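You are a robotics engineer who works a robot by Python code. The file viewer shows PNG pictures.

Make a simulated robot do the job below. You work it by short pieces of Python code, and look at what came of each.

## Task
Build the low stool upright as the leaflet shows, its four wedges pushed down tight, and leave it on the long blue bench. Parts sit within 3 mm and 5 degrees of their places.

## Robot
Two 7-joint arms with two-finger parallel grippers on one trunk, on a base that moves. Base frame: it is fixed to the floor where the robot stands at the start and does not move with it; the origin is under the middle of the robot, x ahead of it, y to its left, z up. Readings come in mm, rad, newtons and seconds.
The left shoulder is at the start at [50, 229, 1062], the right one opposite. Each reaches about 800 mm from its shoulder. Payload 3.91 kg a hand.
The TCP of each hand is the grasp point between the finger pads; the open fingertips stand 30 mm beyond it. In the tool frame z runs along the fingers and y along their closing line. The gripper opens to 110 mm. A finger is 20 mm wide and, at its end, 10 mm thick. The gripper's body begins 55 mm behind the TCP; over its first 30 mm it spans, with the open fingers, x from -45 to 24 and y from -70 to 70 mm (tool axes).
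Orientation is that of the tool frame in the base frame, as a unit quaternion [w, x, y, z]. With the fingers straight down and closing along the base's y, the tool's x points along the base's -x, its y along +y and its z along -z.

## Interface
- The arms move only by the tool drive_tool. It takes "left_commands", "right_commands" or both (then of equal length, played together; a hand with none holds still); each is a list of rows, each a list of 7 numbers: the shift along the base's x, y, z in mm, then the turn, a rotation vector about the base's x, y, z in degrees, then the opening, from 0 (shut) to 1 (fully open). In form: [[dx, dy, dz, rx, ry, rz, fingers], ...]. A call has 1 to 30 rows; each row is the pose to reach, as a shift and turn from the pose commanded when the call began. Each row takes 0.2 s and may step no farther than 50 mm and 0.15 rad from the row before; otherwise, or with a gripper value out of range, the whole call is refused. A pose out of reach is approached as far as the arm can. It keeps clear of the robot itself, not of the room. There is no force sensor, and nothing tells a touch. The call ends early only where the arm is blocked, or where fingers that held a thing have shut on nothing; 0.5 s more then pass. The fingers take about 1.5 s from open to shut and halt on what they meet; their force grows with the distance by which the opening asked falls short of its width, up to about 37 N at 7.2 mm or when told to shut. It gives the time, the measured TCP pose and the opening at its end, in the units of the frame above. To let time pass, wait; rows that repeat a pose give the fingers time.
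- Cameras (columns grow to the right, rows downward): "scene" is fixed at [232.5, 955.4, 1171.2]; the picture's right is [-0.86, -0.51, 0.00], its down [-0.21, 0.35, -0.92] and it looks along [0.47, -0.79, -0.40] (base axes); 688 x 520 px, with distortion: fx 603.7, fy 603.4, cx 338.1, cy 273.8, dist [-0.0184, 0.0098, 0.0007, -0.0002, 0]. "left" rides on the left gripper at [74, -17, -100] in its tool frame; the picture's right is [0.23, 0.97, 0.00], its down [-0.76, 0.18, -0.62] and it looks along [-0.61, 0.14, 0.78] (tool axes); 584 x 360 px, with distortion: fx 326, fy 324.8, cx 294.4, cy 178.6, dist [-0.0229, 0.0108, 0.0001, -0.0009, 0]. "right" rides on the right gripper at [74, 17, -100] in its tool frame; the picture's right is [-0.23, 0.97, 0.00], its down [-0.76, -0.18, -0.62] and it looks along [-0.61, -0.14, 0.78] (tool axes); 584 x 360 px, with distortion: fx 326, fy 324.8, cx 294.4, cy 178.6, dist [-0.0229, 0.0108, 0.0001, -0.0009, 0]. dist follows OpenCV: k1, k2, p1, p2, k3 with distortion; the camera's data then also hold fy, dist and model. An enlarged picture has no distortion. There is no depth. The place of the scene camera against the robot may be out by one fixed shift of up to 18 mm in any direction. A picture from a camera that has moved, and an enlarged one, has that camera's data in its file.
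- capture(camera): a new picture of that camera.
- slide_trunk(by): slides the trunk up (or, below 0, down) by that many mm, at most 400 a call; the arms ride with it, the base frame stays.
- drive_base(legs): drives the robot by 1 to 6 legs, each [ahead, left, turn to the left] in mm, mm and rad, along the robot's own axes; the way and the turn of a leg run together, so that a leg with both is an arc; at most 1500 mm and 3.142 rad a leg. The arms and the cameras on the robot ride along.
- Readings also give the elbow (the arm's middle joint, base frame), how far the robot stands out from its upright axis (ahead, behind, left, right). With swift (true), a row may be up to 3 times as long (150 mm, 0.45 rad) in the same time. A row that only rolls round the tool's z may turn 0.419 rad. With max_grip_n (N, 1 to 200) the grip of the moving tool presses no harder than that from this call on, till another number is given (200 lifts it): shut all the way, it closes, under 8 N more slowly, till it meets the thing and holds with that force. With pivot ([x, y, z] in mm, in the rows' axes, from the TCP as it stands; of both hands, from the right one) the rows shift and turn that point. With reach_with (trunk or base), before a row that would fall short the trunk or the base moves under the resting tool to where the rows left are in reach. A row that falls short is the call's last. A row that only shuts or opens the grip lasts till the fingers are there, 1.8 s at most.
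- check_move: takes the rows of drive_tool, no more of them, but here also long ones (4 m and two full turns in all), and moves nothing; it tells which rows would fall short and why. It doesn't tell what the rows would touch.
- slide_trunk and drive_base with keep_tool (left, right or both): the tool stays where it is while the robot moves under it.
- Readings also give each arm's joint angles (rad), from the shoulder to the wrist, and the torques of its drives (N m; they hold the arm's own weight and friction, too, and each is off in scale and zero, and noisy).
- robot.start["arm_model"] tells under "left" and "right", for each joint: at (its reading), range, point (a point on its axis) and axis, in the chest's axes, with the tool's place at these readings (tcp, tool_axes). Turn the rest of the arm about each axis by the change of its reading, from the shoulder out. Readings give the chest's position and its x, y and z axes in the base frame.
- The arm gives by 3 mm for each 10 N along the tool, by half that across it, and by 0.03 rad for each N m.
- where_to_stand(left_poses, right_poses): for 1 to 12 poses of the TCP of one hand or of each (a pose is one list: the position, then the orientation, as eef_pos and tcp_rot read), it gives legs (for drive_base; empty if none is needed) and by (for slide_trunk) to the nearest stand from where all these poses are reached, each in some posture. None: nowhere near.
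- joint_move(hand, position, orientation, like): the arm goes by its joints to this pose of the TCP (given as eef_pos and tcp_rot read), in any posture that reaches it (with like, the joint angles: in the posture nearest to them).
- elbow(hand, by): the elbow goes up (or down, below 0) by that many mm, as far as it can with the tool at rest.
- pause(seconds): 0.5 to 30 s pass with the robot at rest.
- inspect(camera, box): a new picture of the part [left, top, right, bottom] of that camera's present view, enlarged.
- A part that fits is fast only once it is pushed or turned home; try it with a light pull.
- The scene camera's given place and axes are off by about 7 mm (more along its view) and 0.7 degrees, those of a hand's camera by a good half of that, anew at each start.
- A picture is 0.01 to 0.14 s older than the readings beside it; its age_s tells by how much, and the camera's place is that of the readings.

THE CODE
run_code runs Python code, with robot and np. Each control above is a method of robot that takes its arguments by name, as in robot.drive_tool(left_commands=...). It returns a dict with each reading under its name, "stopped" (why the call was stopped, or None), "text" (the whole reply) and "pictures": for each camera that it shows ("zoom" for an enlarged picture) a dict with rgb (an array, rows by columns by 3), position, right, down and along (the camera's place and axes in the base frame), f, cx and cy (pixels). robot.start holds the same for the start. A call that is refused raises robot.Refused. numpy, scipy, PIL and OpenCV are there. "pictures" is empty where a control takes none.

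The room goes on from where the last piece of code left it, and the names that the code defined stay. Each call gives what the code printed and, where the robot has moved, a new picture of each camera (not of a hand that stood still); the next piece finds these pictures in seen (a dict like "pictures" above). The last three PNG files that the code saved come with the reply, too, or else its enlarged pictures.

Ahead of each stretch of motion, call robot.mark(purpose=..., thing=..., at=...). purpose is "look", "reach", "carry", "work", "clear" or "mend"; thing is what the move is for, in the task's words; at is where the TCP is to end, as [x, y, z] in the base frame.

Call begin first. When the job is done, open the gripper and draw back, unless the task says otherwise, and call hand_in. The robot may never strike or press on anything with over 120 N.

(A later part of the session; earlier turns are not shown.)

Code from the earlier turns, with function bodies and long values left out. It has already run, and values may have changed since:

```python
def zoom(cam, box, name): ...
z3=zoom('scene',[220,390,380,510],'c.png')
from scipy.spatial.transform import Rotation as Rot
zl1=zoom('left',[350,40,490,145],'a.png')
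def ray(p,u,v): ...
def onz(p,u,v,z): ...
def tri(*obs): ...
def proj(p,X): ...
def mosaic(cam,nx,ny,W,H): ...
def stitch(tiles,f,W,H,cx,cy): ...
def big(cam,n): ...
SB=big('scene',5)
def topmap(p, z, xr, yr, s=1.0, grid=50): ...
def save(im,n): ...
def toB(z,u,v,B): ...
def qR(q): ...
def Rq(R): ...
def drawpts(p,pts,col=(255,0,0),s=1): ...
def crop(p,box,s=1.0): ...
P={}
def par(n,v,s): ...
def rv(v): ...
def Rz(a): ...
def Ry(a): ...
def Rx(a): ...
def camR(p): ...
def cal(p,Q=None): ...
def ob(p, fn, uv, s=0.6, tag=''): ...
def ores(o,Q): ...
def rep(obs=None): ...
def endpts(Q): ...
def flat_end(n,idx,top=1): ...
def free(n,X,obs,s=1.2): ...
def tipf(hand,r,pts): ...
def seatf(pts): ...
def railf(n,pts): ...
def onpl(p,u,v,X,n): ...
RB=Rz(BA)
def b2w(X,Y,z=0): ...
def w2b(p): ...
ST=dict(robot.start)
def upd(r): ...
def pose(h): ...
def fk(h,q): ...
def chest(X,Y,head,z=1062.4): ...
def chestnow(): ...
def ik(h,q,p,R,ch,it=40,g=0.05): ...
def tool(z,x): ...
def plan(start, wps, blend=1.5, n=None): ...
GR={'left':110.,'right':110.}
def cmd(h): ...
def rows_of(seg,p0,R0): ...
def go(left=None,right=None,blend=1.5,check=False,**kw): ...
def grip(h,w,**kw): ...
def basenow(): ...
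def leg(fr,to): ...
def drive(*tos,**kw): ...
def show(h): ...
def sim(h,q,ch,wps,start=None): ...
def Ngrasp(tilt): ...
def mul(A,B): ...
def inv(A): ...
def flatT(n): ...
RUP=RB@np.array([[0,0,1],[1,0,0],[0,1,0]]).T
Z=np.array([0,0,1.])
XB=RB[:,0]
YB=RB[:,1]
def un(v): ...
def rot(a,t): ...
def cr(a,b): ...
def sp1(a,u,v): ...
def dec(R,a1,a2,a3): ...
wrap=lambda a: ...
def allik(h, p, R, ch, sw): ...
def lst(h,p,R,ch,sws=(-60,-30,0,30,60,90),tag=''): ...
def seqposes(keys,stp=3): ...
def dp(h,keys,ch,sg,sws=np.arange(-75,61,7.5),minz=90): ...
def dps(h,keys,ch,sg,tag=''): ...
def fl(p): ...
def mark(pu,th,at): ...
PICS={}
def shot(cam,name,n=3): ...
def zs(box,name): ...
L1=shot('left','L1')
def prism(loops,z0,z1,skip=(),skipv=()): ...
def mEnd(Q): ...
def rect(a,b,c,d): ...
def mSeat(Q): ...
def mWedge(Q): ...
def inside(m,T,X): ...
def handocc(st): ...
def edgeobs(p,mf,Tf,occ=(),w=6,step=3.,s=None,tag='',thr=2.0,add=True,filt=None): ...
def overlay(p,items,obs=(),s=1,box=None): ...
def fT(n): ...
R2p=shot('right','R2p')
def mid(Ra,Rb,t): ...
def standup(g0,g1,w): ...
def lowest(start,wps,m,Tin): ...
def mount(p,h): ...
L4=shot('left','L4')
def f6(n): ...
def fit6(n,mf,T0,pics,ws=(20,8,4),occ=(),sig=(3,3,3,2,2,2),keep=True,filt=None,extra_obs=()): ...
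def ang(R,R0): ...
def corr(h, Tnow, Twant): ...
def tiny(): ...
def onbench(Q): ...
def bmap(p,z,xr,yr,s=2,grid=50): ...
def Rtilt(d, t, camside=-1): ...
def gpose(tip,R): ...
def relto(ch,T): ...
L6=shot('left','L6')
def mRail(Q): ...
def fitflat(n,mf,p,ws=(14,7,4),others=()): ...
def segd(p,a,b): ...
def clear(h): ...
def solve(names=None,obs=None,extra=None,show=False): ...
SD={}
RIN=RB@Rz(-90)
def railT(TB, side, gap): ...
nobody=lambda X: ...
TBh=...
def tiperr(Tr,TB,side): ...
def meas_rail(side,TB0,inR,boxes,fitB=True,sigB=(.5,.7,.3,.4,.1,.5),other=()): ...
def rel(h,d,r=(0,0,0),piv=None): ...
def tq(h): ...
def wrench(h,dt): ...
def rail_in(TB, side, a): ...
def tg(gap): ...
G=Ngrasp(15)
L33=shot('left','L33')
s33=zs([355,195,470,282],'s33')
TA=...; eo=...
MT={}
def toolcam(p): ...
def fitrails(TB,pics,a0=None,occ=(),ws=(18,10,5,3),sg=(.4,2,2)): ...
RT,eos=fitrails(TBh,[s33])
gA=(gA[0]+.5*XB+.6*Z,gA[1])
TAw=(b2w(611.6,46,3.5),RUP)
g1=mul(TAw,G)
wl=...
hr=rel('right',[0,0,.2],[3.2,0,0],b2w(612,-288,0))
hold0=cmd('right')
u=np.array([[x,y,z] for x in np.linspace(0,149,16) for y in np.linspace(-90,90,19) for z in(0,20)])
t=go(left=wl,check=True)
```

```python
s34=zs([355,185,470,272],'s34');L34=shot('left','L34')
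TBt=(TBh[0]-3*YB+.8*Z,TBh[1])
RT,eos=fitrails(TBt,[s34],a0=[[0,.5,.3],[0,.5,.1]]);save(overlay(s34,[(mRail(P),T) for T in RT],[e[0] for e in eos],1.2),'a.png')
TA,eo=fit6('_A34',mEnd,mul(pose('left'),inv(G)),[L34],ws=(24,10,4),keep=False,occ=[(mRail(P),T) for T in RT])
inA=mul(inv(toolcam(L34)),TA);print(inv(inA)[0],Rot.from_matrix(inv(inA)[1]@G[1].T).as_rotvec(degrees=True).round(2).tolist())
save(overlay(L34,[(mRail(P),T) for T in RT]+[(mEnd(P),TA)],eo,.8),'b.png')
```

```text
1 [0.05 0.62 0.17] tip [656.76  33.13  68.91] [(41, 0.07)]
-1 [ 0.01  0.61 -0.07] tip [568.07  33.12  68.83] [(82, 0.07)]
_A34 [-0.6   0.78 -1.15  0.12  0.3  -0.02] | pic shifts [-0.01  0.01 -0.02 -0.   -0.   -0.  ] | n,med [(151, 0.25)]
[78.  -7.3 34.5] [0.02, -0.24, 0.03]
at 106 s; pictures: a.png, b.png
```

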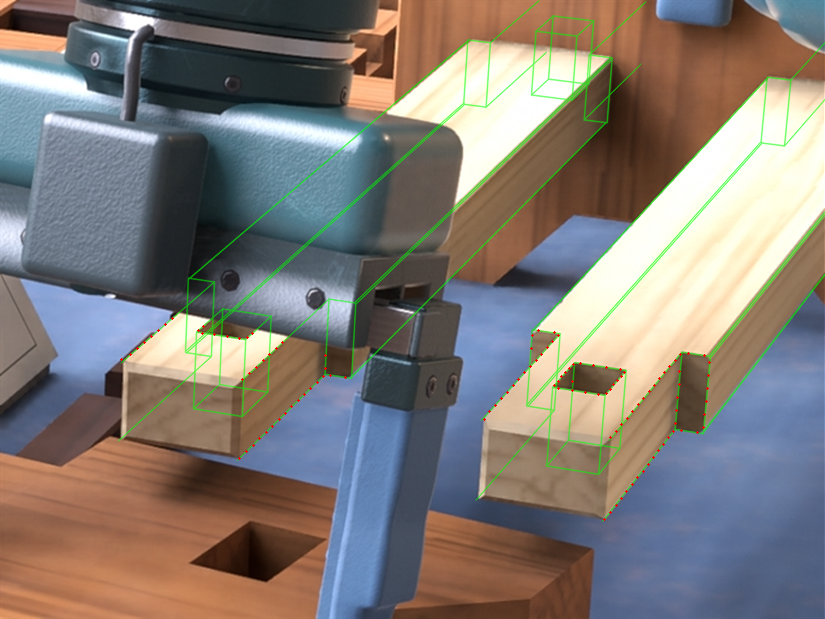

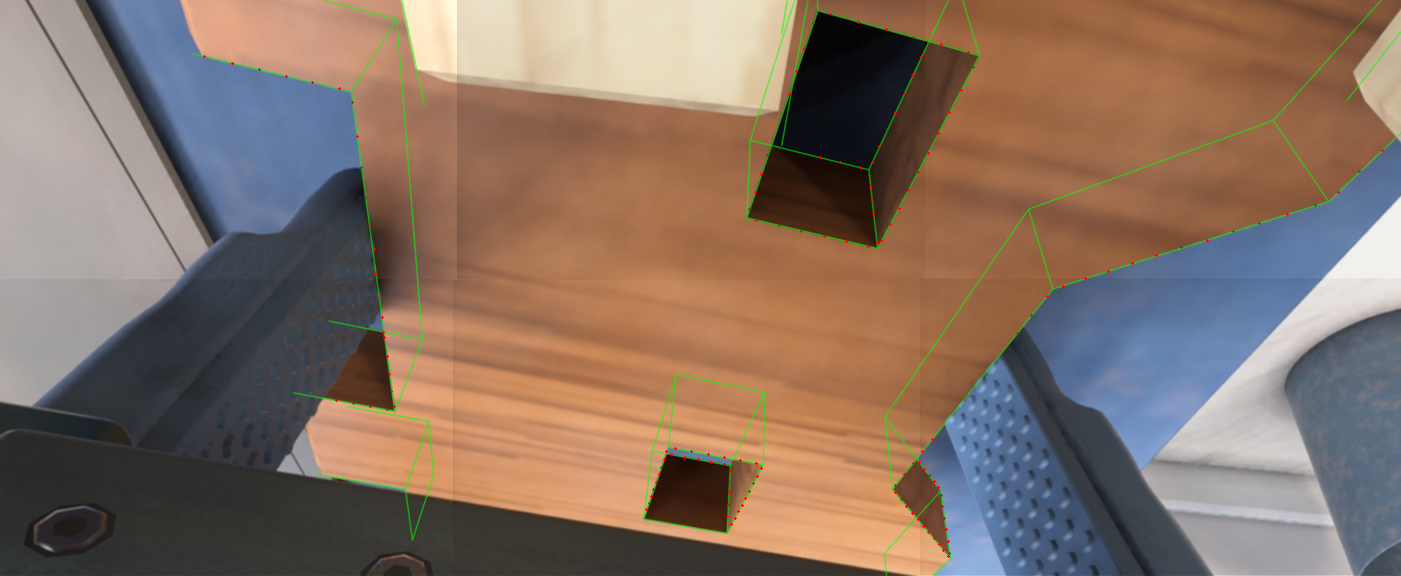

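```python
TAw=(b2w(612.4,39,3.9),RUP);g1=mul(TAw,inv(inA))
go(left=wl[1:4]+[(g1[0]+50*Z+36*YB,mid(gA[1],g1[1],.9),0),(g1[0]+10*Z+18*YB,g1[1],0,25),(*g1,0,8)]);show('left');show('right')
def measA(n,ws=(16,8,4),box=[360,195,475,282]):
    Lp=shot('left','L%d'%n);sp=zs(box,'s%d'%n)
    TA,eo=fit6('_A%d'%n,mEnd,mul(toolcam(Lp),inA),[Lp,sp],ws=ws,keep=False,sig=(1,1,1,.3,.3,.3),occ=[(mRail(P),T) for T in RT])
    print('A',np.array2string(w2b(TA[0]),precision=2),ang(TA[1],RUP),'mortises',[np.array2string(w2b(TA[0]+TA[1]@[65,45*s,0]),precision=2) for s in(1,-1)])
    save(overlay(Lp,[(mRail(P),T) for T in RT]+[(mEnd(P),TA)],eo[:1],1.5,[750,0,1300,700]),'a.png');save(overlay(sp,[(mRail(P),T) for T in RT]+[(mEnd(P),TA)],eo[1:],1.3),'b.png')
    return TA
TA=measA(35)
```

```text
left tcp_b [604.8  74.   80.8] w 103.5 q [ 0.55  0.67 -0.55  1.09  2.44 -1.24 -0.16] elbow_b [258.  265.5 142. ] chest z 1066.5
   err [-0.3  0.5 -1.1] [0.13 0.29 0.26]
right tcp_b [ 612.1 -285.4  119. ] w 19.6 q [ 1.62  0.49 -1.76  1.36 -1.48  1.38 -2.28] elbow_b [ 403.8 -506.1  354.4] chest z 1066.5
   err [-0.4  0.3 -1.5] [-1.03 -0.23 -0.18]
_A35 [-1.19  0.17 -0.64  0.12 -0.04 -0.14] | pic shifts [ 0.84 -0.37 -0.78  0.01 -0.02  0.07] | n,med [(138, 0.25), (131, 0.06)]
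A [612.3   39.69   2.09] [0.21 0.27 0.02] mortises ['[657.61  39.46  66.87]', '[567.61  39.43  67.3 ]']
at 111 s; pictures: scene, left, a.png, b.png
```

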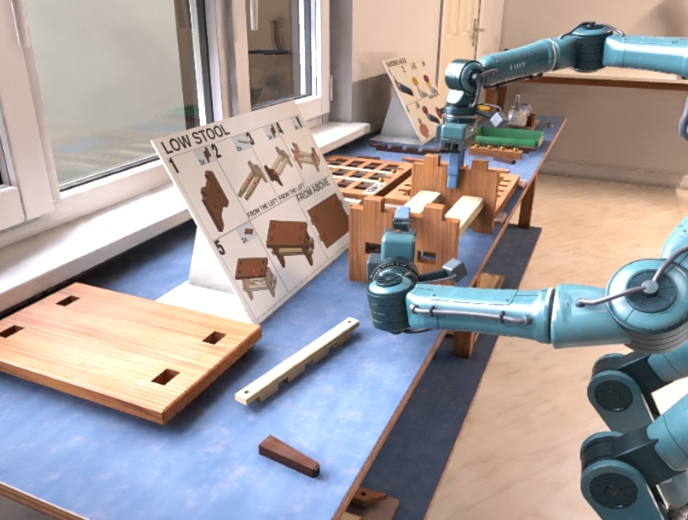

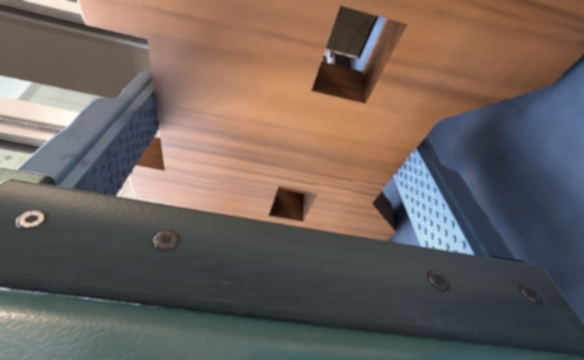

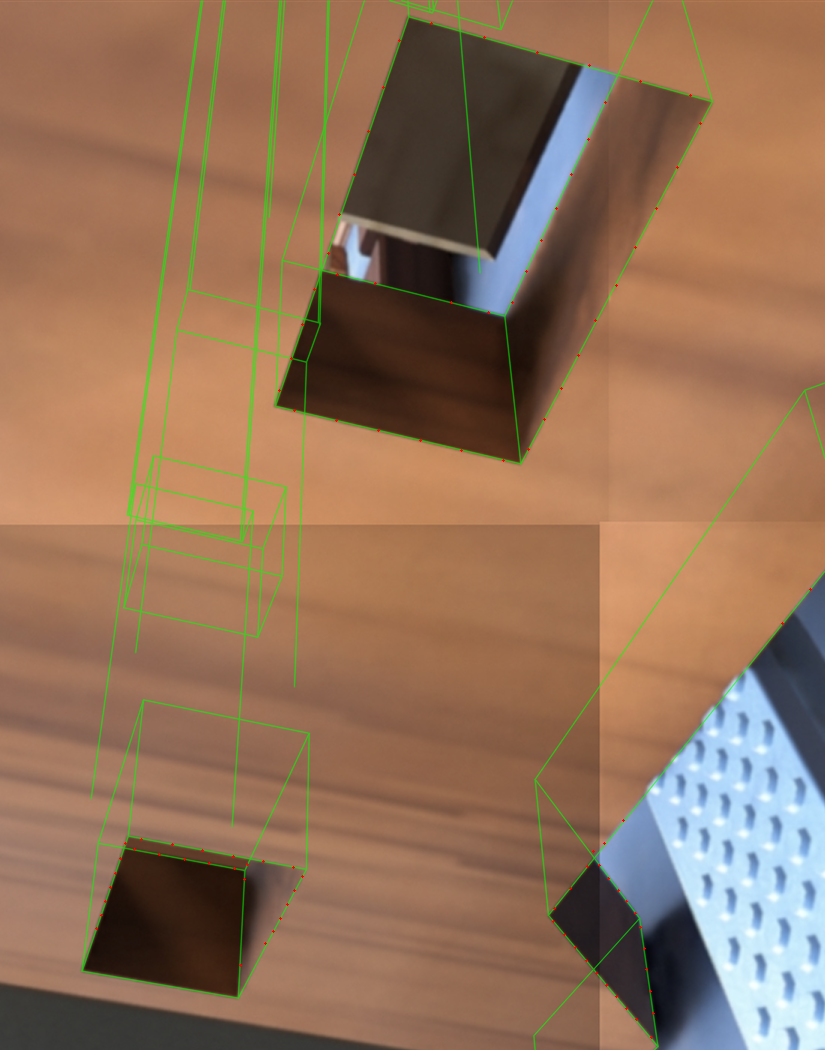

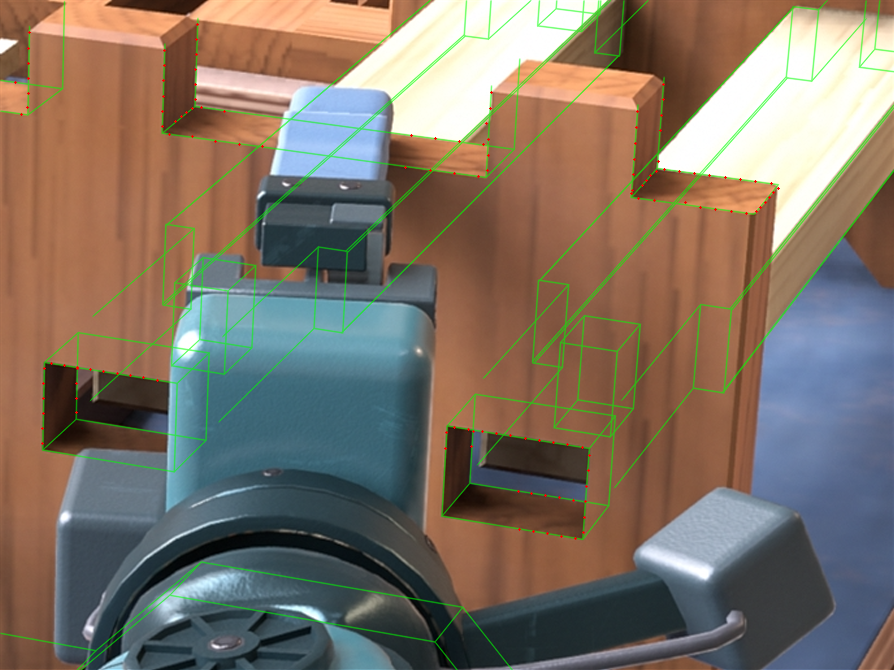

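```python
def tipm(k=2.0,L=184.3):
    w=15;T=19.8
    V=np.array([[-L+k,-w,0],[-L+k,w,0],[-L+k,w,T],[-L+k,-w,T],[-L,-w+k,k],[-L,w-k,k],[-L,w-k,T-k],[-L,-w+k,T-k]],float)
    return dict(V=V,E=[(0,1),(1,2),(2,3),(3,0),(4,5),(5,6),(6,7),(7,4),(0,4),(1,5),(2,6),(3,7)])
def bright(p,g=.6):
    q=dict(p);q['rgb']=(255*(p['rgb']/255.)**g).astype(np.uint8);return q
it=[(tipm(),T) for T in RT]+[(mEnd(P),TA)]
save(overlay(bright(PICS['L35']),it,[],4,[930,60,1150,250]),'a.png')
save(np.hstack([overlay(bright(PICS['s35']),it,[],7,[25,260,135,360]),overlay(bright(PICS['s35']),it,[],7,[335,310,445,410])]),'b.png')
```

```text
at 111 s; pictures: a.png, b.png
```

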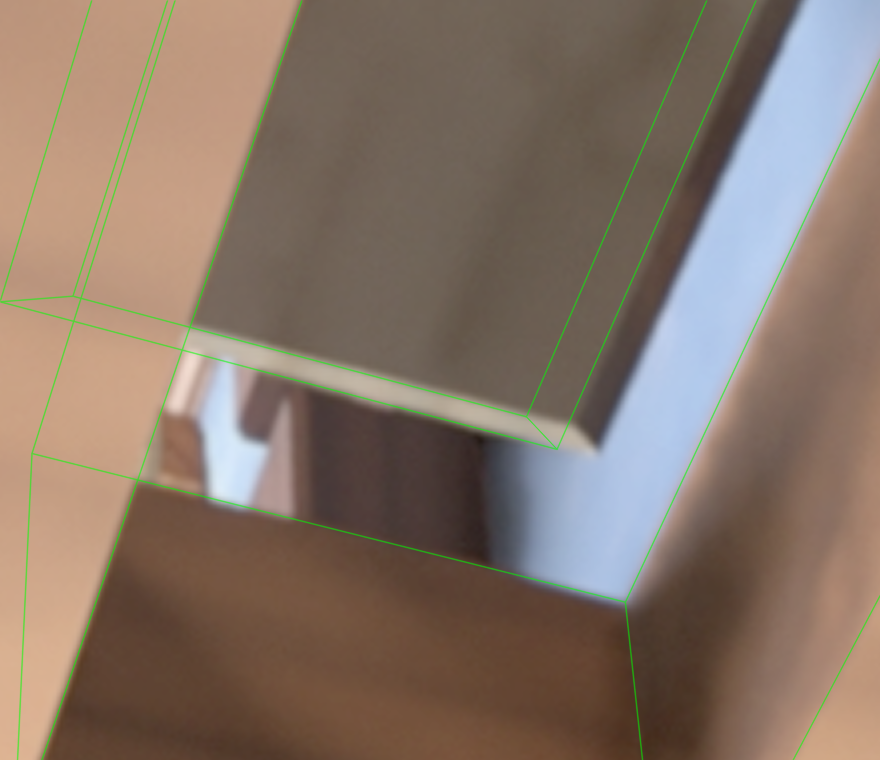

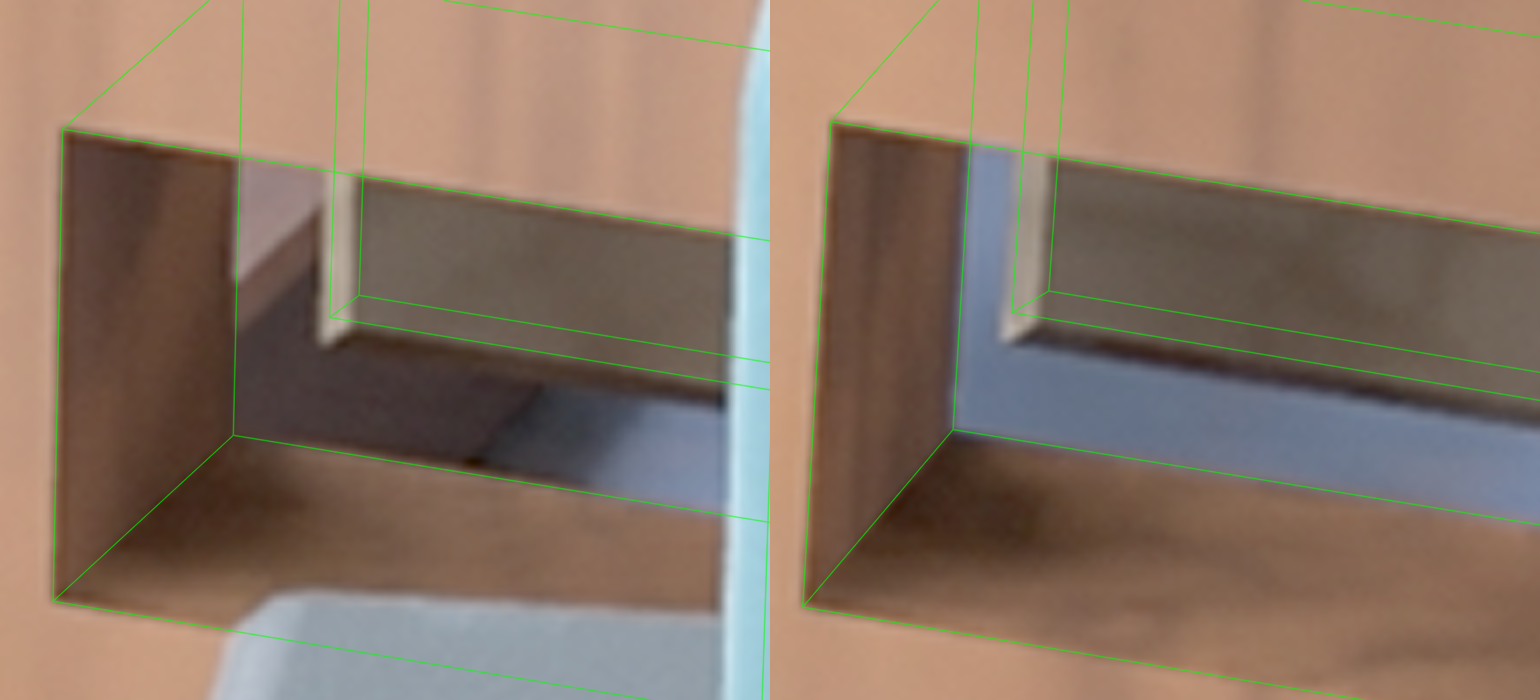

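```python
c0=cmd('left');TA0=TA
def tA(X,Y,z,r=(0,0,0)): return mul(mul((b2w(X,Y,z),RB@rv(r)@RB.T@RUP),inv(TA0)),c0)
mark('work','second end of the stool',tA(612.5,-29,0)[0])
go(left=[(*tA(612.6,36,2.4),0,3),(*tA(612.6,17,2.4),0,3.5)]);show('left');show('right')
TA=measA(36,box=[365,188,480,275])
```

```text
left tcp_b [605.3  51.2  82.9] w 103.5 q [ 0.54  0.65 -0.57  1.14  2.45 -1.18 -0.16] elbow_b [263.5 260.6 138.7] chest z 1066.6
   err [0.3 0.1 0.9] [0.04 0.37 0.27]
right tcp_b [ 612.3 -285.4  119.3] w 19.6 q [ 1.62  0.49 -1.76  1.36 -1.47  1.38 -2.28] elbow_b [ 399.1 -503.6  356.1] chest z 1066.6
   err [-0.2  0.4 -1.2] [-0.91 -0.12 -0.29]
_A36 [ 0.11  0.22 -0.31  0.09  0.01 -0.1 ] | pic shifts [ 0.27  0.35  0.18 -0.02 -0.03  0.  ] | n,med [(112, 0.24), (123, 0.07)]
A [612.68  17.77   3.06] [-0.03  0.09  0.09] mortises ['[657.78  17.88  68.  ]', '[567.78  17.73  68.13]']
at 113 s; pictures: scene, left, a.png, b.png
```

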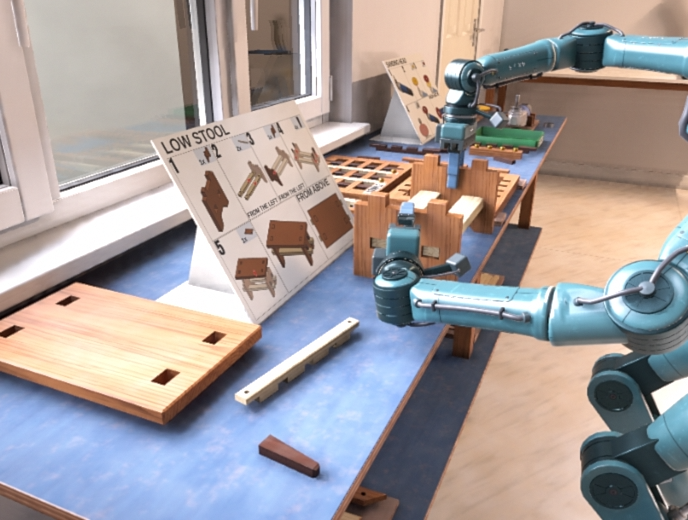

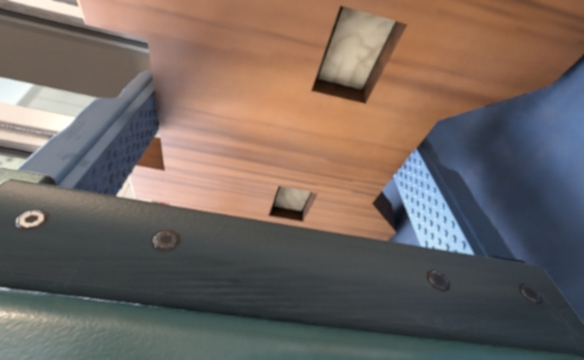

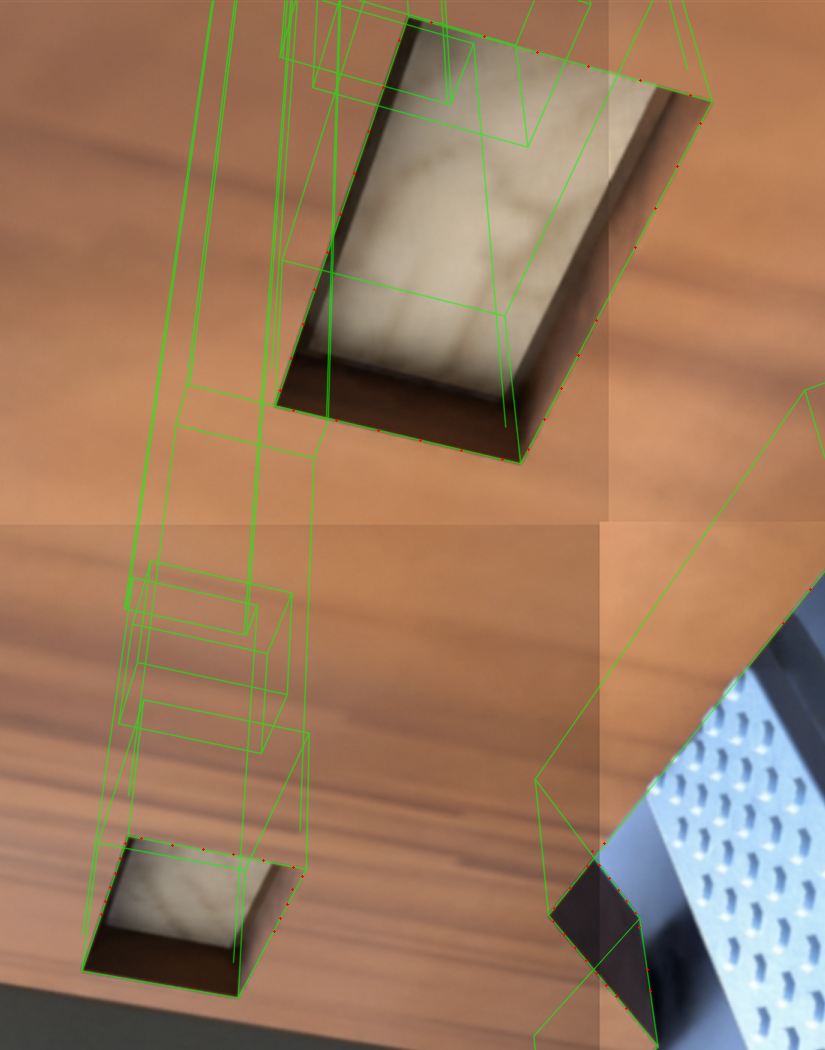

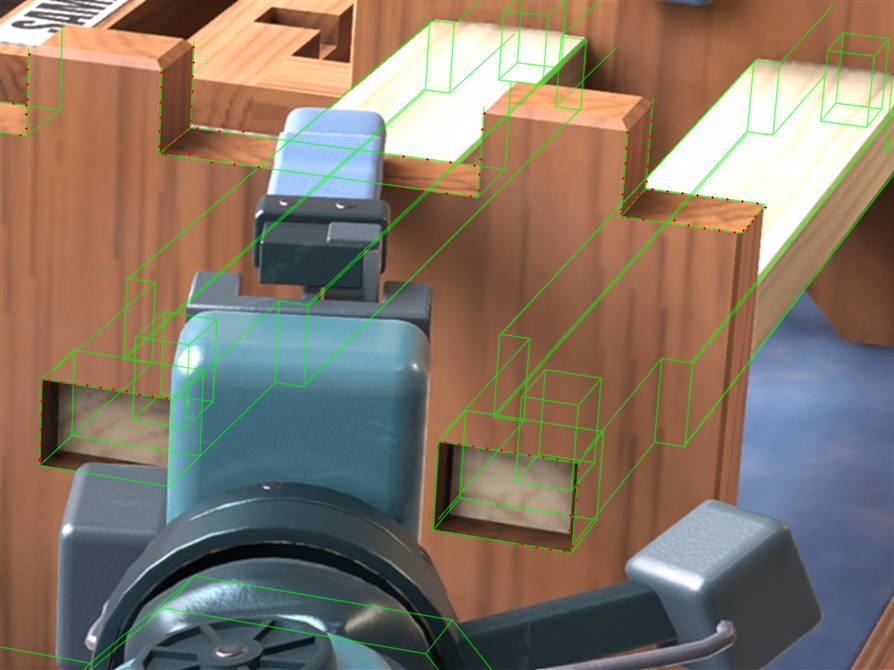

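```python
go(left=[(*tA(612.6,-22,1.2),0,6),(*tA(612.6,-33.5,0.3),0,3)],right=[(*hold0,0,2)]);show('left');show('right')
RT=[rail_in(TBh,s,[0,0,0]) for s in(1,-1)]
TA=measA(37,box=[372,178,487,265])
```

```text
left tcp_b [605.7   3.6  79.3] w 103.5 q [ 0.53  0.59 -0.59  1.2   2.4  -1.08 -0.13] elbow_b [264.8 243.4 128.2] chest z 1066.6
   err [ 0.7  2.9 -0.6] [0.12 0.3  0.02]
right tcp_b [ 612.  -279.3  120.1] w 19.6 q [ 1.62  0.46 -1.78  1.34 -1.49  1.4  -2.26] elbow_b [ 407.7 -494.6  356.4] chest z 1066.6
   err [-0.4 -0.3  0.1] [-0.14 -0.45 -0.18]
_A37 [-1.24  0.01 -0.8  -0.05 -0.04 -0.15] | pic shifts [ 0.71 -0.38 -0.75 -0.02  0.06  0.01] | n,med [(63, 0.25), (107, 0.08)]
A [613.63 -31.89  -0.2 ] [-0.15  0.   -0.13] mortises ['[658.64 -31.82  64.8 ]', '[568.64 -31.62  64.8 ]']
at 116 s; pictures: scene, right, left, a.png, b.png
```

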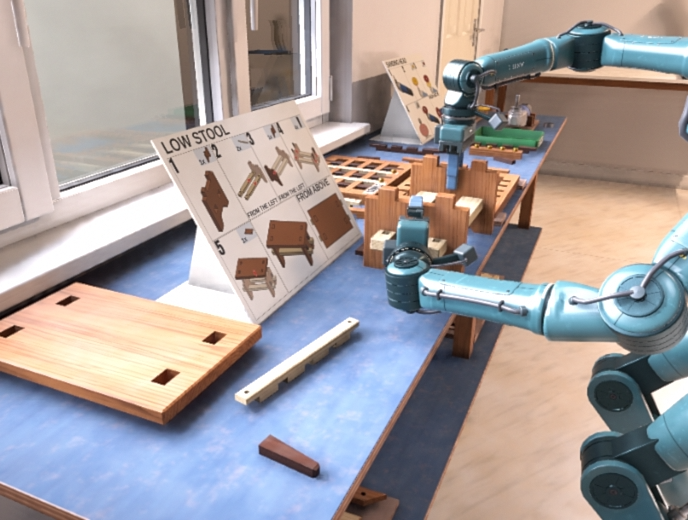

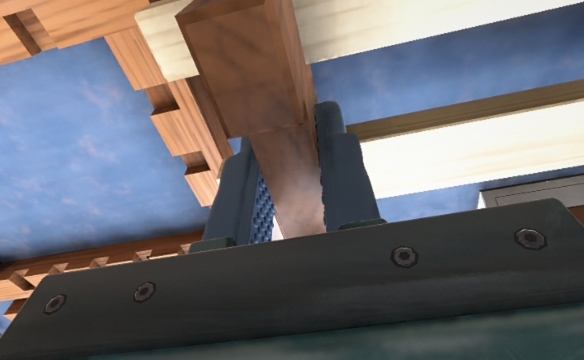

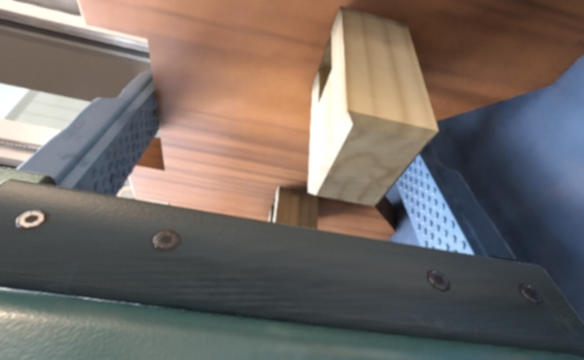

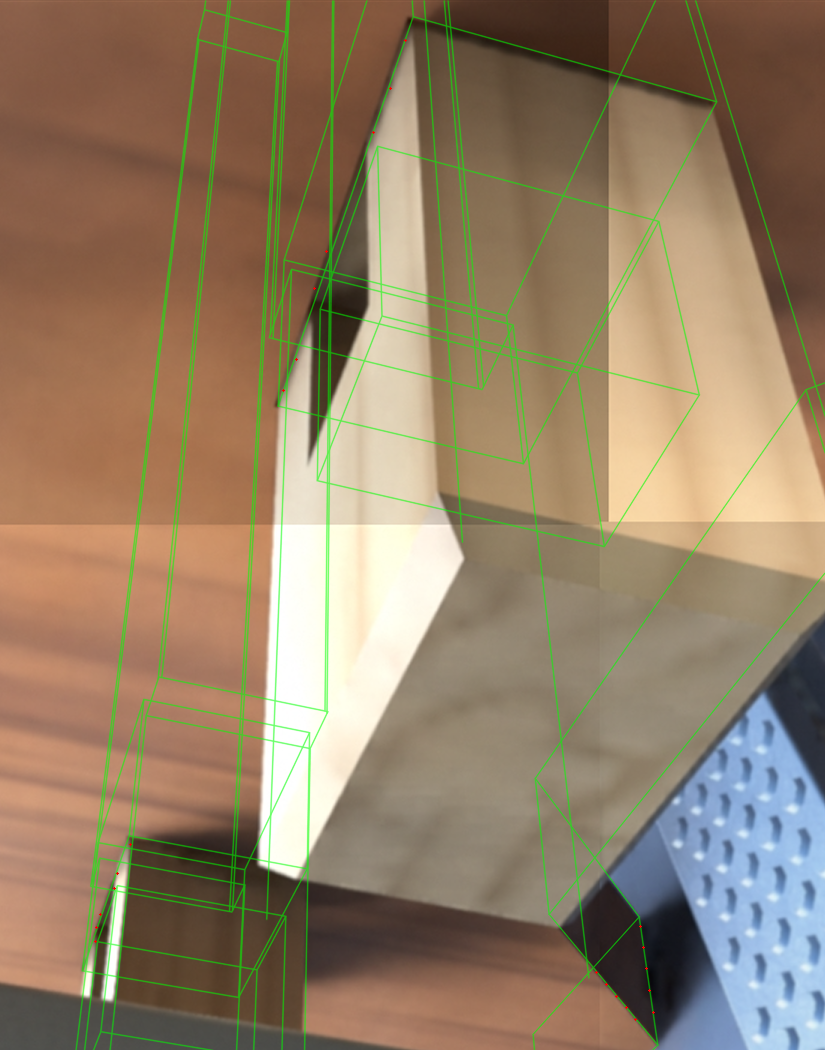

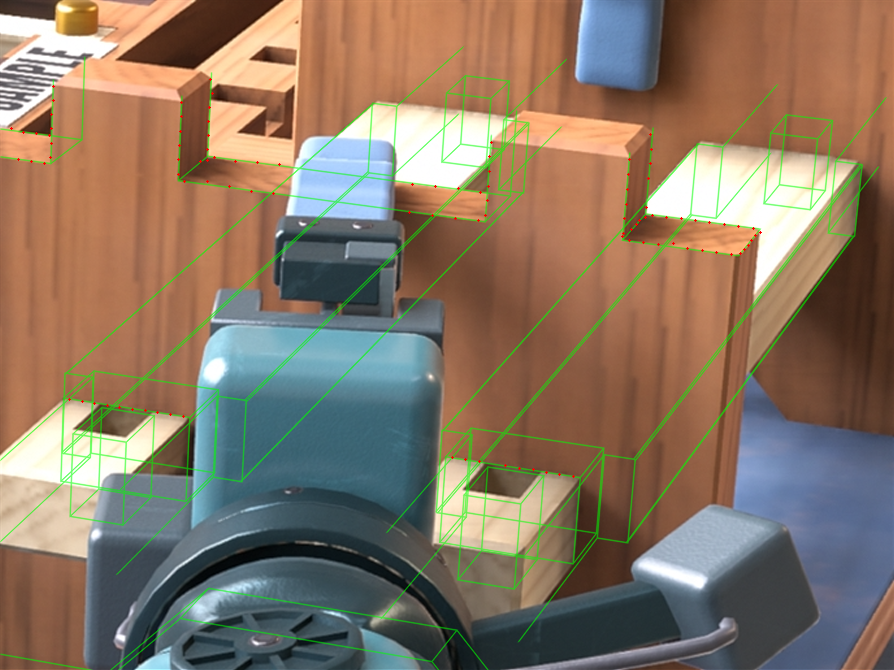

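```python
def rail_at_A(TA,side,a):
    # a: gap, du, dv, pitch, yaw
    T=mul(TA,(np.array([55.1+a[2],45*side+a[1],-P['rail'][1]-a[0]]),RUP.T@RIN));pv=mul(TA,(np.array([65,45*side,10.]),np.eye(3)))[0];D=RB@rv([a[3],0,a[4]])@RB.T
    return pv+D@(T[0]-pv),D@T[1]
for side in(1,-1):
    par('_g',[0,0,0,0,0],[1.5,.3,.3,.3,.3]);f=lambda Q:rail_at_A(TA,side,Q['_g'])
    for w in(14,8,4):
        eo=[edgeobs(p,mRail,f,[(mEnd(P),TA)],w=w if p['cam']!='scene' else 4,add=False,filt=lambda X:(X[:,0]<-141)&(X[:,0]>-181)) for p in(PICS['L37'],PICS['s37'])];solve(['_g'],[e for e in eo if e])
    print(side,np.array2string(P['_g'],precision=2),SD['_g'].round(2).tolist(),'free slot',P['rail'][6]-P['rail'][1]-P['end'][2]-P['_g'][0])
```

```text
1 [-0.4  -0.01 -0.   -0.03 -0.05] [0.51, 0.14, 0.1, 0.26, 0.26] free slot 17.32659831642172
-1 [-0.55 -0.08  0.2   0.22 -0.03] [0.21, 0.1, 0.06, 0.11, 0.17] free slot 17.475547463534937
at 116 s; pictures: none, as the robot has not moved
```

```python
zb=P['zb'][0]
def wpts(p,l): return np.array([w2b(onz(cal(p),u,v,zb+11))[:2] for u,v in l])
q=lambda u,v:(650+u/2.5,220+v/2.5)
C={'W1':wpts(z3,[(165,238),(216,190),(398,340),(423,310)]),'W2':wpts(R2p,[q(119,99),q(262,121),q(100,505),q(168,514)]),
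   'W3':wpts(L6,[(924,386),(969,387),(922,471),(946,472)]),'W4':np.vstack([wpts(L6,[(513,114),(568,109)]),wpts(R2p,[q(243,1190),q(288,1166)])])}
CH={}
def wT(n):
    return lambda Q:(b2w(Q[n][0],Q[n][1],Q['wedge'][3]/2),RB@Rz(Q[n][2])@(np.eye(3) if CH[n]>0 else Rx(180)))
for n,c in C.items():
    hd=un(c[1]-c[0]);d0=un(c[2]-c[0]);d1=un(c[3]-c[1]);a0=np.degrees(np.arccos(hd@d0));a1=np.degrees(np.arccos(-hd@d1))
    k=0 if abs(a0-90)<abs(a1-90) else 1;a=[d0,d1][k];w=c[1-k]-c[k];CH[n]=np.sign(a[0]*w[1]-a[1]*w[0])
    par(n,[*c[k],np.degrees(np.arctan2(a[1],a[0]))],[3,3,3]);print(n,round(a0,1),round(a1,1),'head',np.linalg.norm(w).round(1),'len',np.linalg.norm(c[2+k]-c[k]).round(1),P[n],CH[n])
WJ=[(z3,'W1'),(zl1,'W1'),(L1,'W1'),(R2p,'W2'),(SB,'W2'),(L6,'W3'),(L6,'W4'),(R2p,'W4')]
for w in(6,3):
    ew=[edgeobs(p,mWedge,wT(n),w=w,tag=n,add=False) for p,n in WJ];ew=[e for e in ew if e];solve(['W1','W2','W3','W4','wedge'],ew,show=(w==3))
rep(ew);print('taper deg',np.degrees(np.arctan((P['wedge'][1]-P['wedge'][2])/P['wedge'][0])))
```

```text
W1 90.5 81.6 head 21.1 len 68.6 [616.9 498.8 173.1] 1.0
W2 90.1 82.0 head 20.5 len 69.4 [ 577.1 -914.3  -22.8] 1.0
W3 91.6 81.4 head 20.5 len 65.8 [ 957.6 -776.6   15.3] 1.0
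W4 83.2 89.5 head 20.5 len 66.8 [ 858.7 -933.6 -157.3] 1.0
W1 [617.   498.85 172.59] +- [0.06 0.07 0.09]
W2 [ 576.69 -914.13  -22.82] +- [0.07 0.09 0.13]
W3 [ 956.4  -777.14   15.48] +- [0.16 0.11 0.18]
W4 [ 858.29 -933.54 -156.7 ] +- [0.13 0.08 0.2 ]
wedge [68.93 20.6  11.02 11.72 73.  ] +- [2.97 0.08 0.42 0.04 3.  ]
W1 scene rms mrad 0.10 max 0.20
W1 left rms mrad 0.28 max 0.48
W1 left rms mrad 0.35 max 1.03
W2 right rms mrad 0.15 max 0.33
W2 scene rms mrad 0.18 max 0.50
W3 left rms mrad 0.27 max 0.52
W4 left rms mrad 0.35 max 0.77
W4 right rms mrad 0.46 max 0.77
taper deg 7.9189100680248705
at 116 s; pictures: none, as the robot has not moved
```

```python
def Gpick(tilt,cam):
    # in the wedge frame; tilt>0: fingers lean towards the tip; cam=+1: camera on the tip side
    R=tool([np.sin(np.radians(tilt)),0,-np.cos(np.radians(tilt))],[cam,0,0])
    return gpose([45,7.8,-5.85+1.8+10*abs(np.sin(np.radians(tilt)))],Rz(-2)@R)
GREC=gpose([16,13.2,0],tool([1,0,0],[0,1,0]))
SG={'left':-1,'right':1}
def marg(h,T,ch,sws=(-45,-25,-10,5,20)):
    c=[(min(m,abs(q[5])*.7)-abs(s+10)*.004,s,q) for s,q,m,e in allik(h,*T,ch,sws) if q[5]*SG[h]>0 and q[2]<.5]
    return max(c,key=lambda x:x[0]) if c else (-9,0,np.zeros(7))
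def fm(m): return '%.2f sw%d %s'%(m[0],m[1],np.array2string(m[2],precision=1))
def slotT(TE,side,end,up):
    # wedge pose at end TE; end='A': outer face z=T, 'B': outer face z=0; up = head above the rail's top
    s=1 if end=='A' else -1
    a=np.array([-1.,0,0]);w=np.array([0,0,s*1.]);return mul(TE,(np.array([75+up,45*side,P['end'][2] if s>0 else 0]),np.stack([a,w,np.cross(a,w)],1)))
S5=(215,-520,35);ch=chest(*S5)
for n in('W2','W3','W4'):
    for tl in(0,15):
        for cam in(1,-1):
            tt=tl if n!='W4' else -tl
            print(n,tt,cam,fm(marg('right',mul(wT(n)(P),Gpick(tt,cam)),ch)))
for s in(1,-1):print('ins',s,fm(marg('left',mul(slotT(TBh,s,'B',25),GREC),ch)),fm(marg('left',mul(slotT(TBh,s,'B',150),GREC),ch)))
for cam in(1,-1):
    res=[]
    for el in(90,65,40):
        for az in(range(0,360,30) if el<90 else [0]):
            for ro in range(0,360,20):
                Rw=RB@Rz(az)@Ry(el)@Rx(ro);Tw=(b2w(640,-390,260),Rw)
                a=marg('left',mul(Tw,GREC),ch,(-30,-10,15));b=marg('right',mul(Tw,Gpick(0,cam)),ch,(-45,-25,0));res.append((min(a[0],b[0]),el,az,ro,a,b,RB.T@Rw[:,1]))
    res.sort(key=lambda x:-x[0])
    for r in res[:3]+[x for x in res if x[1]==90][:2]:print(cam,r[1:4],'w',r[6],'L',fm(r[4]),'R',fm(r[5]))
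```

```text
W2 0 1 0.12 sw20 [ 1.5  2.3 -2.   2.  -1.7  1.1  0.7]
W2 0 -1 0.12 sw20 [ 1.5  2.3 -2.   2.  -1.7  1.1 -2.4]
W2 15 1 -0.02 sw20 [ 1.5  2.5 -2.   2.2 -2.1  0.9  0.9]
W2 15 -1 -0.02 sw20 [ 1.5  2.5 -2.   2.2 -2.1  0.9 -2.2]
W3 0 1 -9.00 sw0 [0. 0. 0. 0. 0. 0. 0.]
W3 0 -1 -9.00 sw0 [0. 0. 0. 0. 0. 0. 0.]
W3 15 1 0.77 sw-10 [ 0.9  1.1 -0.9  0.8 -1.8  1.2  0. ]
W3 15 -1 -0.13 sw-10 [ 0.9  1.1 -0.9  0.8 -1.8  1.2 -3.1]
W4 0 1 0.11 sw5 [ 2.2  1.8 -2.4  1.2 -1.6  1.3  2.8]
W4 0 -1 0.40 sw20 [ 1.6  1.7 -2.   1.2 -1.4  1.2 -0.3]
W4 -15 1 0.24 sw-10 [ 2.3  2.1 -2.2  1.4 -1.8  1.2  2.8]
W4 -15 -1 0.46 sw20 [ 1.6  1.9 -2.   1.4 -1.4  0.9 -0.4]
ins 1 0.36 sw-10 [ 1.4 -0.  -1.5  1.1  1.4 -1.6  2.1] 0.29 sw5 [ 1.8 -0.1 -1.6  1.1  1.7 -1.7  2.1]
ins -1 0.50 sw5 [ 1.6  0.2 -1.7  1.6  1.6 -1.4  2.4] 0.43 sw20 [ 2.   0.2 -1.8  1.6  2.  -1.5  2.3]
1 (40, 330, 20) w [0.7 0.7 0.3] L 0.63 sw-10 [ 1.5  0.3 -1.3  1.9  1.2 -1.  -1.4] R 0.61 sw0 [ 1.7  1.1 -1.6  1.9 -0.9  1.1  1.9]
1 (40, 300, 0) w [0.9 0.5 0. ] L 0.67 sw-10 [ 1.5  0.3 -1.4  1.6  1.9 -1.  -2. ] R 0.53 sw0 [ 1.8  1.2 -1.6  1.9 -1.   1.1  2.4]
1 (40, 0, 40) w [0.4 0.8 0.5] L 0.52 sw-10 [ 1.5  0.1 -1.3  1.9  0.8 -1.5 -1.1] R 0.74 sw0 [ 1.6  1.1 -1.6  1.7 -0.7  1.1  1.4]
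1 (90, 0, 60) w [0.9 0.5 0. ] L 0.16 sw-10 [ 1.7 -0.2 -1.3  1.1  1.5 -1.9 -1.9] R 0.62 sw-25 [ 0.4  1.  -0.5  1.8 -0.6  1.   1.8]
1 (90, 0, 40) w [0.6 0.8 0. ] L 0.15 sw-10 [ 1.7 -0.2 -1.3  1.1  1.5 -1.9 -1.6] R 0.67 sw0 [ 1.2  1.  -1.4  1.5 -0.1  1.3  1.4]
-1 (40, 330, 20) w [0.7 0.7 0.3] L 0.63 sw-10 [ 1.5  0.3 -1.3  1.9  1.2 -1.  -1.4] R 0.61 sw0 [ 1.7  1.1 -1.6  1.9 -0.9  1.1 -1.2]
-1 (40, 300, 0) w [0.9 0.5 0. ] L 0.67 sw-10 [ 1.5  0.3 -1.4  1.6  1.9 -1.  -2. ] R 0.53 sw0 [ 1.8  1.2 -1.6  1.9 -1.   1.1 -0.8]
-1 (40, 0, 40) w [0.4 0.8 0.5] L 0.52 sw-10 [ 1.5  0.1 -1.3  1.9  0.8 -1.5 -1.1] R 0.74 sw0 [ 1.6  1.1 -1.6  1.7 -0.7  1.1 -1.8]
-1 (90, 0, 60) w [0.9 0.5 0. ] L 0.16 sw-10 [ 1.7 -0.2 -1.3  1.1  1.5 -1.9 -1.9] R 0.62 sw-25 [ 0.4  1.  -0.5  1.8 -0.6  1.  -1.4]
-1 (90, 0, 40) w [0.6 0.8 0. ] L 0.15 sw-10 [ 1.7 -0.2 -1.3  1.1  1.5 -1.9 -1.6] R 0.67 sw0 [ 1.2  1.  -1.4  1.5 -0.1  1.3 -1.7]
at 116 s; pictures: none, as the robot has not moved
```

```python
S5=(215,-480,25);ch=chest(*S5)
GREC=gpose([17,13.2,0],tool([np.cos(np.radians(5)),-np.sin(np.radians(5)),0],[0,1,0]))
GP={'W3':Gpick(22,1),'W4':Gpick(-12,-1),'W2':Gpick(0,1)}
THO=(b2w(620,-300,260),RB@Rz(-42)@Ry(42)@Rx(20))
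for n in GP:print(n,fm(marg('right',mul(wT(n)(P),GP[n]),ch)),'| HO',fm(marg('right',mul(THO,GP[n]),ch)))
print('L HO',fm(marg('left',mul(THO,GREC),ch)))
for s in(1,-1):print('insA',s,fm(marg('left',mul(slotT(TA,s,'A',25),GREC),ch)),fm(marg('left',mul(slotT(TA,s,'A',170),GREC),ch)))
def back(T,d): return T[0]-d*T[1][:,2],T[1]
mark('clear','second end of the stool',back(cmd('left'),45)[0])
go(left=[(*tA(612.6,-30,-0.2),0,3)],blend=.5)
r=upd(robot.drive_tool(left_commands=[[0,0,0,0,0,0,1.]],right_commands=[[0,0,0,0,0,0,40/110]]));GR.update(left=110,right=40)
gW=mul(wT('W3')(P),GP['W3']);pR=relto(ch,(gW[0]+200*Z-150*XB,gW[1]));pL=relto(ch,back(mul(THO,GREC),40));print(w2b(pR[0]),w2b(pL[0]))
b=back(cmd('left'),45)
wl=[(*b,110,14),(b[0]+110*Z+50*YB,mid(b[1],pL[1],.15),90),(b2w(560,80,280),mid(b[1],pL[1],.7),50),(*pL,34)];wr=[(*rel('right',[0,0,90]),40,14),(*pR,40)]
t=go(left=wl,right=wr,check=True);print(t);tiny()
```

```text
W3 0.67 sw-10 [ 1.1  0.9 -1.1  0.7 -1.8  1.  -0.1] | HO 0.38 sw-10 [ 1.6  0.6 -1.3  1.8 -1.5  1.4  2.6]
W4 0.73 sw-10 [-0.2  1.3  0.3  1.1 -1.8  1.3 -0.5] | HO 0.65 sw-25 [ 1.1  0.8 -1.   1.8 -1.2  1.1 -1. ]
W2 0.38 sw20 [ 1.4  2.1 -1.9  1.9 -1.7  1.1  0.7] | HO 0.68 sw-10 [ 1.5  0.8 -1.3  1.8 -1.2  1.   2.3]
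L HO 0.59 sw-10 [ 1.5  0.7 -1.3  1.9  1.6 -1.  -1.9]
insA 1 0.49 sw20 [ 1.7  0.5 -2.   0.9  1.9 -1.4 -1.7] 0.28 sw20 [ 1.9  0.4 -2.   0.8  2.1 -1.6 -1.7]
insA -1 0.51 sw5 [ 1.6  0.8 -1.7  1.4  1.7 -1.4 -1.5] 0.34 sw20 [ 2.1  0.8 -2.1  1.4  2.1 -1.5 -1.5]
[ 515.8 -664.   237.6] [ 514.3 -116.2  304.4]
left hand would fall short: row 25, 26, 27, 28, 29, 30 (row 25: joint 3, 7 at its end (1 is at the shoulder); short by 9.0 mm and 0.035 rad; another posture of the arm reaches the last pose; with reach_with the robot looks for a place from which the rows are in reach)
right hand would fall short: row 13, 14, 15, 16, 17, 18, 19, 20, 21, 22, 23, 24, 25, 26, 27, 28, 29, 30 (row 13: joint 7 at its end (1 is at the shoulder); short by 8.0 mm and 0.052 rad; another posture of the arm reaches the last pose; with reach_with the robot looks for a place from which the rows are in reach)
at 118 s; pictures: scene, right, left
```

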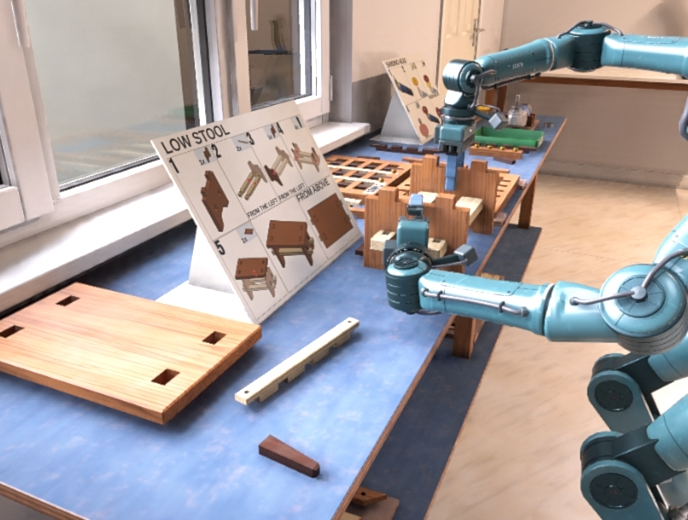

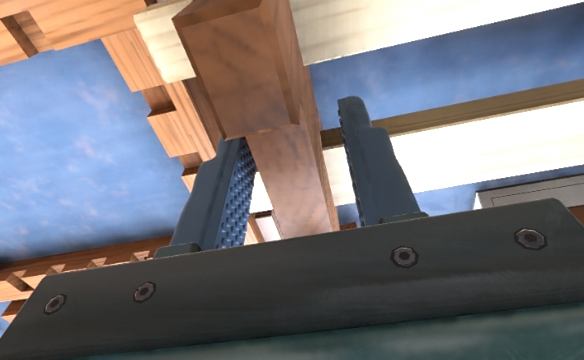

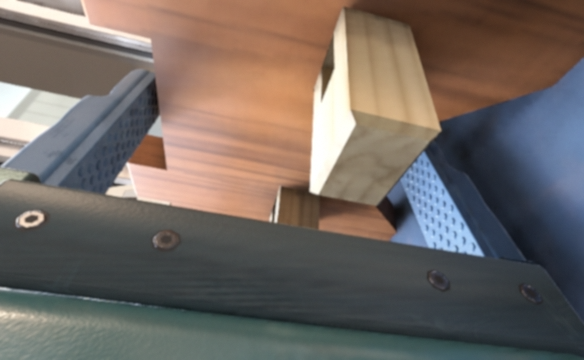

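```python
def qof(h,T,ch=None): return marg(h,T,ch or chestnow())[2]
def travel(h,Ta,Tb,w,n=3,lift=0,ch=None,stp=42):
    # waypoints from Ta to Tb; the roll goes the way that the wrist allows
    ch=ch or chestnow();qa,qb=qof(h,Ta,ch),qof(h,Tb,ch)
    za,zb_=Ta[1][:,2],Tb[1][:,2];ax=np.cross(za,zb_);sw=ax/max(np.linalg.norm(ax),1e-9)*np.arccos(np.clip(za@zb_,-1,1))
    D=(Rot.from_rotvec(sw).as_matrix()@Ta[1]).T@Tb[1];ro=np.degrees(np.arctan2(D[1,0],D[0,0]))
    Rf=lambda f,ro:Rot.from_rotvec(sw*f).as_matrix()@Ta[1]@Rz(ro*f)
    Rm=ch[1]@fk(h,(qa+qb)/2)[1];ro=min((ro,ro-360*np.sign(ro)),key=lambda r:Rot.from_matrix(Rf(.5,r)@Rm.T).magnitude())
    return [(Ta[0]+(Tb[0]-Ta[0])*f+lift*np.sin(np.pi*f)*Z,Rf(f,ro),w,stp) for f in np.linspace(0,1,n+1)[1:]]
up=(b[0]+120*Z+50*YB,b[1]);ur=rel('right',[0,0,95])
tl_=travel('left',b,pL,34,4)
wl=[(*b,110,14),(up[0],tl_[0][1],80),(b2w(570,50,270),tl_[1][1],50),(b2w(540,-40,300),tl_[2][1],34),tl_[3]];wr=[(*ur,40,14)]+travel('right',ur,pR,40)
t=go(left=wl,right=wr,check=True);print(t);assert t.startswith('every')
mark('reach','first wedge',gW[0])
go(left=wl,right=wr);show('left');show('right')
s38=zs([352,190,467,277],'s38');s39=zs([395,148,510,235],'s39');tiny()
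```

```text
left hand would fall short: row 27, 28, 29, 30 (row 27: joint 3, 5, 7 at its end (1 is at the shoulder); short by 4.0 mm and 0.82 rad; another posture of the arm reaches the last pose; with reach_with the robot looks for a place from which the rows are in reach)
right hand would fall short: row 28, 29, 30 (row 28: joint 7 at its end (1 is at the shoulder); short by 10.0 mm and 3.019 rad; another posture of the arm reaches the last pose; with reach_with the robot looks for a place from which the rows are in reach)
Traceback (most recent call last):
  File "code65", line 14, in <module>
    t=go(left=wl,right=wr,check=True);print(t);assert t.startswith('every')
                                                      ~~~~~~~~~~~~^^^^^^^^^
AssertionError
at 118 s; pictures: scene
```

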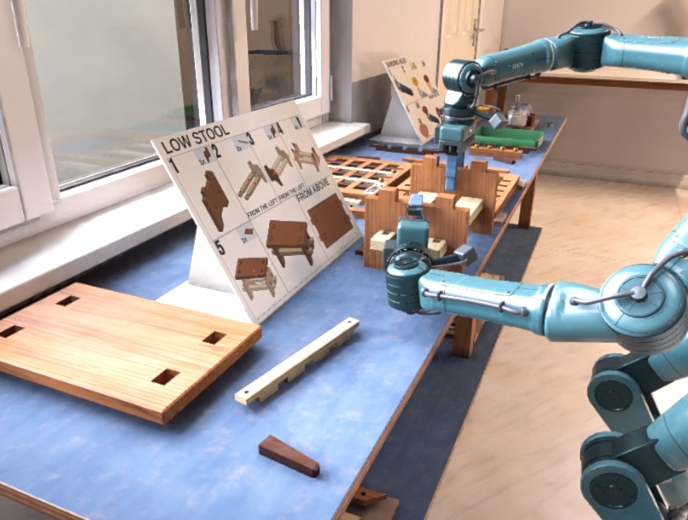

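```python
def rows_of(seg,p0,R0):
    out=[];pv=np.zeros(3)
    for p,R,g in seg:
        v=np.degrees(Rot.from_matrix(R@R0.T).as_rotvec());n=np.linalg.norm(v)
        if n>1e-6: v=min((v,v*(n-360)/n),key=lambda x:np.linalg.norm(x-pv))
        pv=v;out.append([*map(float,p-p0),*map(float,v),float(np.clip(g/110,0,1))])
    return out
t=go(left=wl,right=wr,check=True);print(t);assert t.startswith('every')
mark('reach','first wedge',gW[0])
go(left=wl,right=wr);show('left');show('right')
s38=zs([352,190,467,277],'s38');s39=zs([395,148,510,235],'s39');tiny()
```

```text
every row is in reach
left tcp_b [ 513.7 -115.6  304.1] w 33.6 q [ 1.18  0.56 -0.77  1.96  1.49 -1.41 -1.89] elbow_b [372.9 235.5 255.9] chest z 1065.4
   err [-0.6  0.5 -0.3] [0.01 0.15 0.22]
right tcp_b [ 515.7 -663.8  237.1] w 39.8 q [ 1.96  1.52 -1.76  1.71 -1.67  1.41  0.39] elbow_b [ 151.8 -686.   353.5] chest z 1065.4
   err [-0.1  0.2 -0.5] [ 0.24  0.15 -0.34]
at 126 s; pictures: scene, right, left
```

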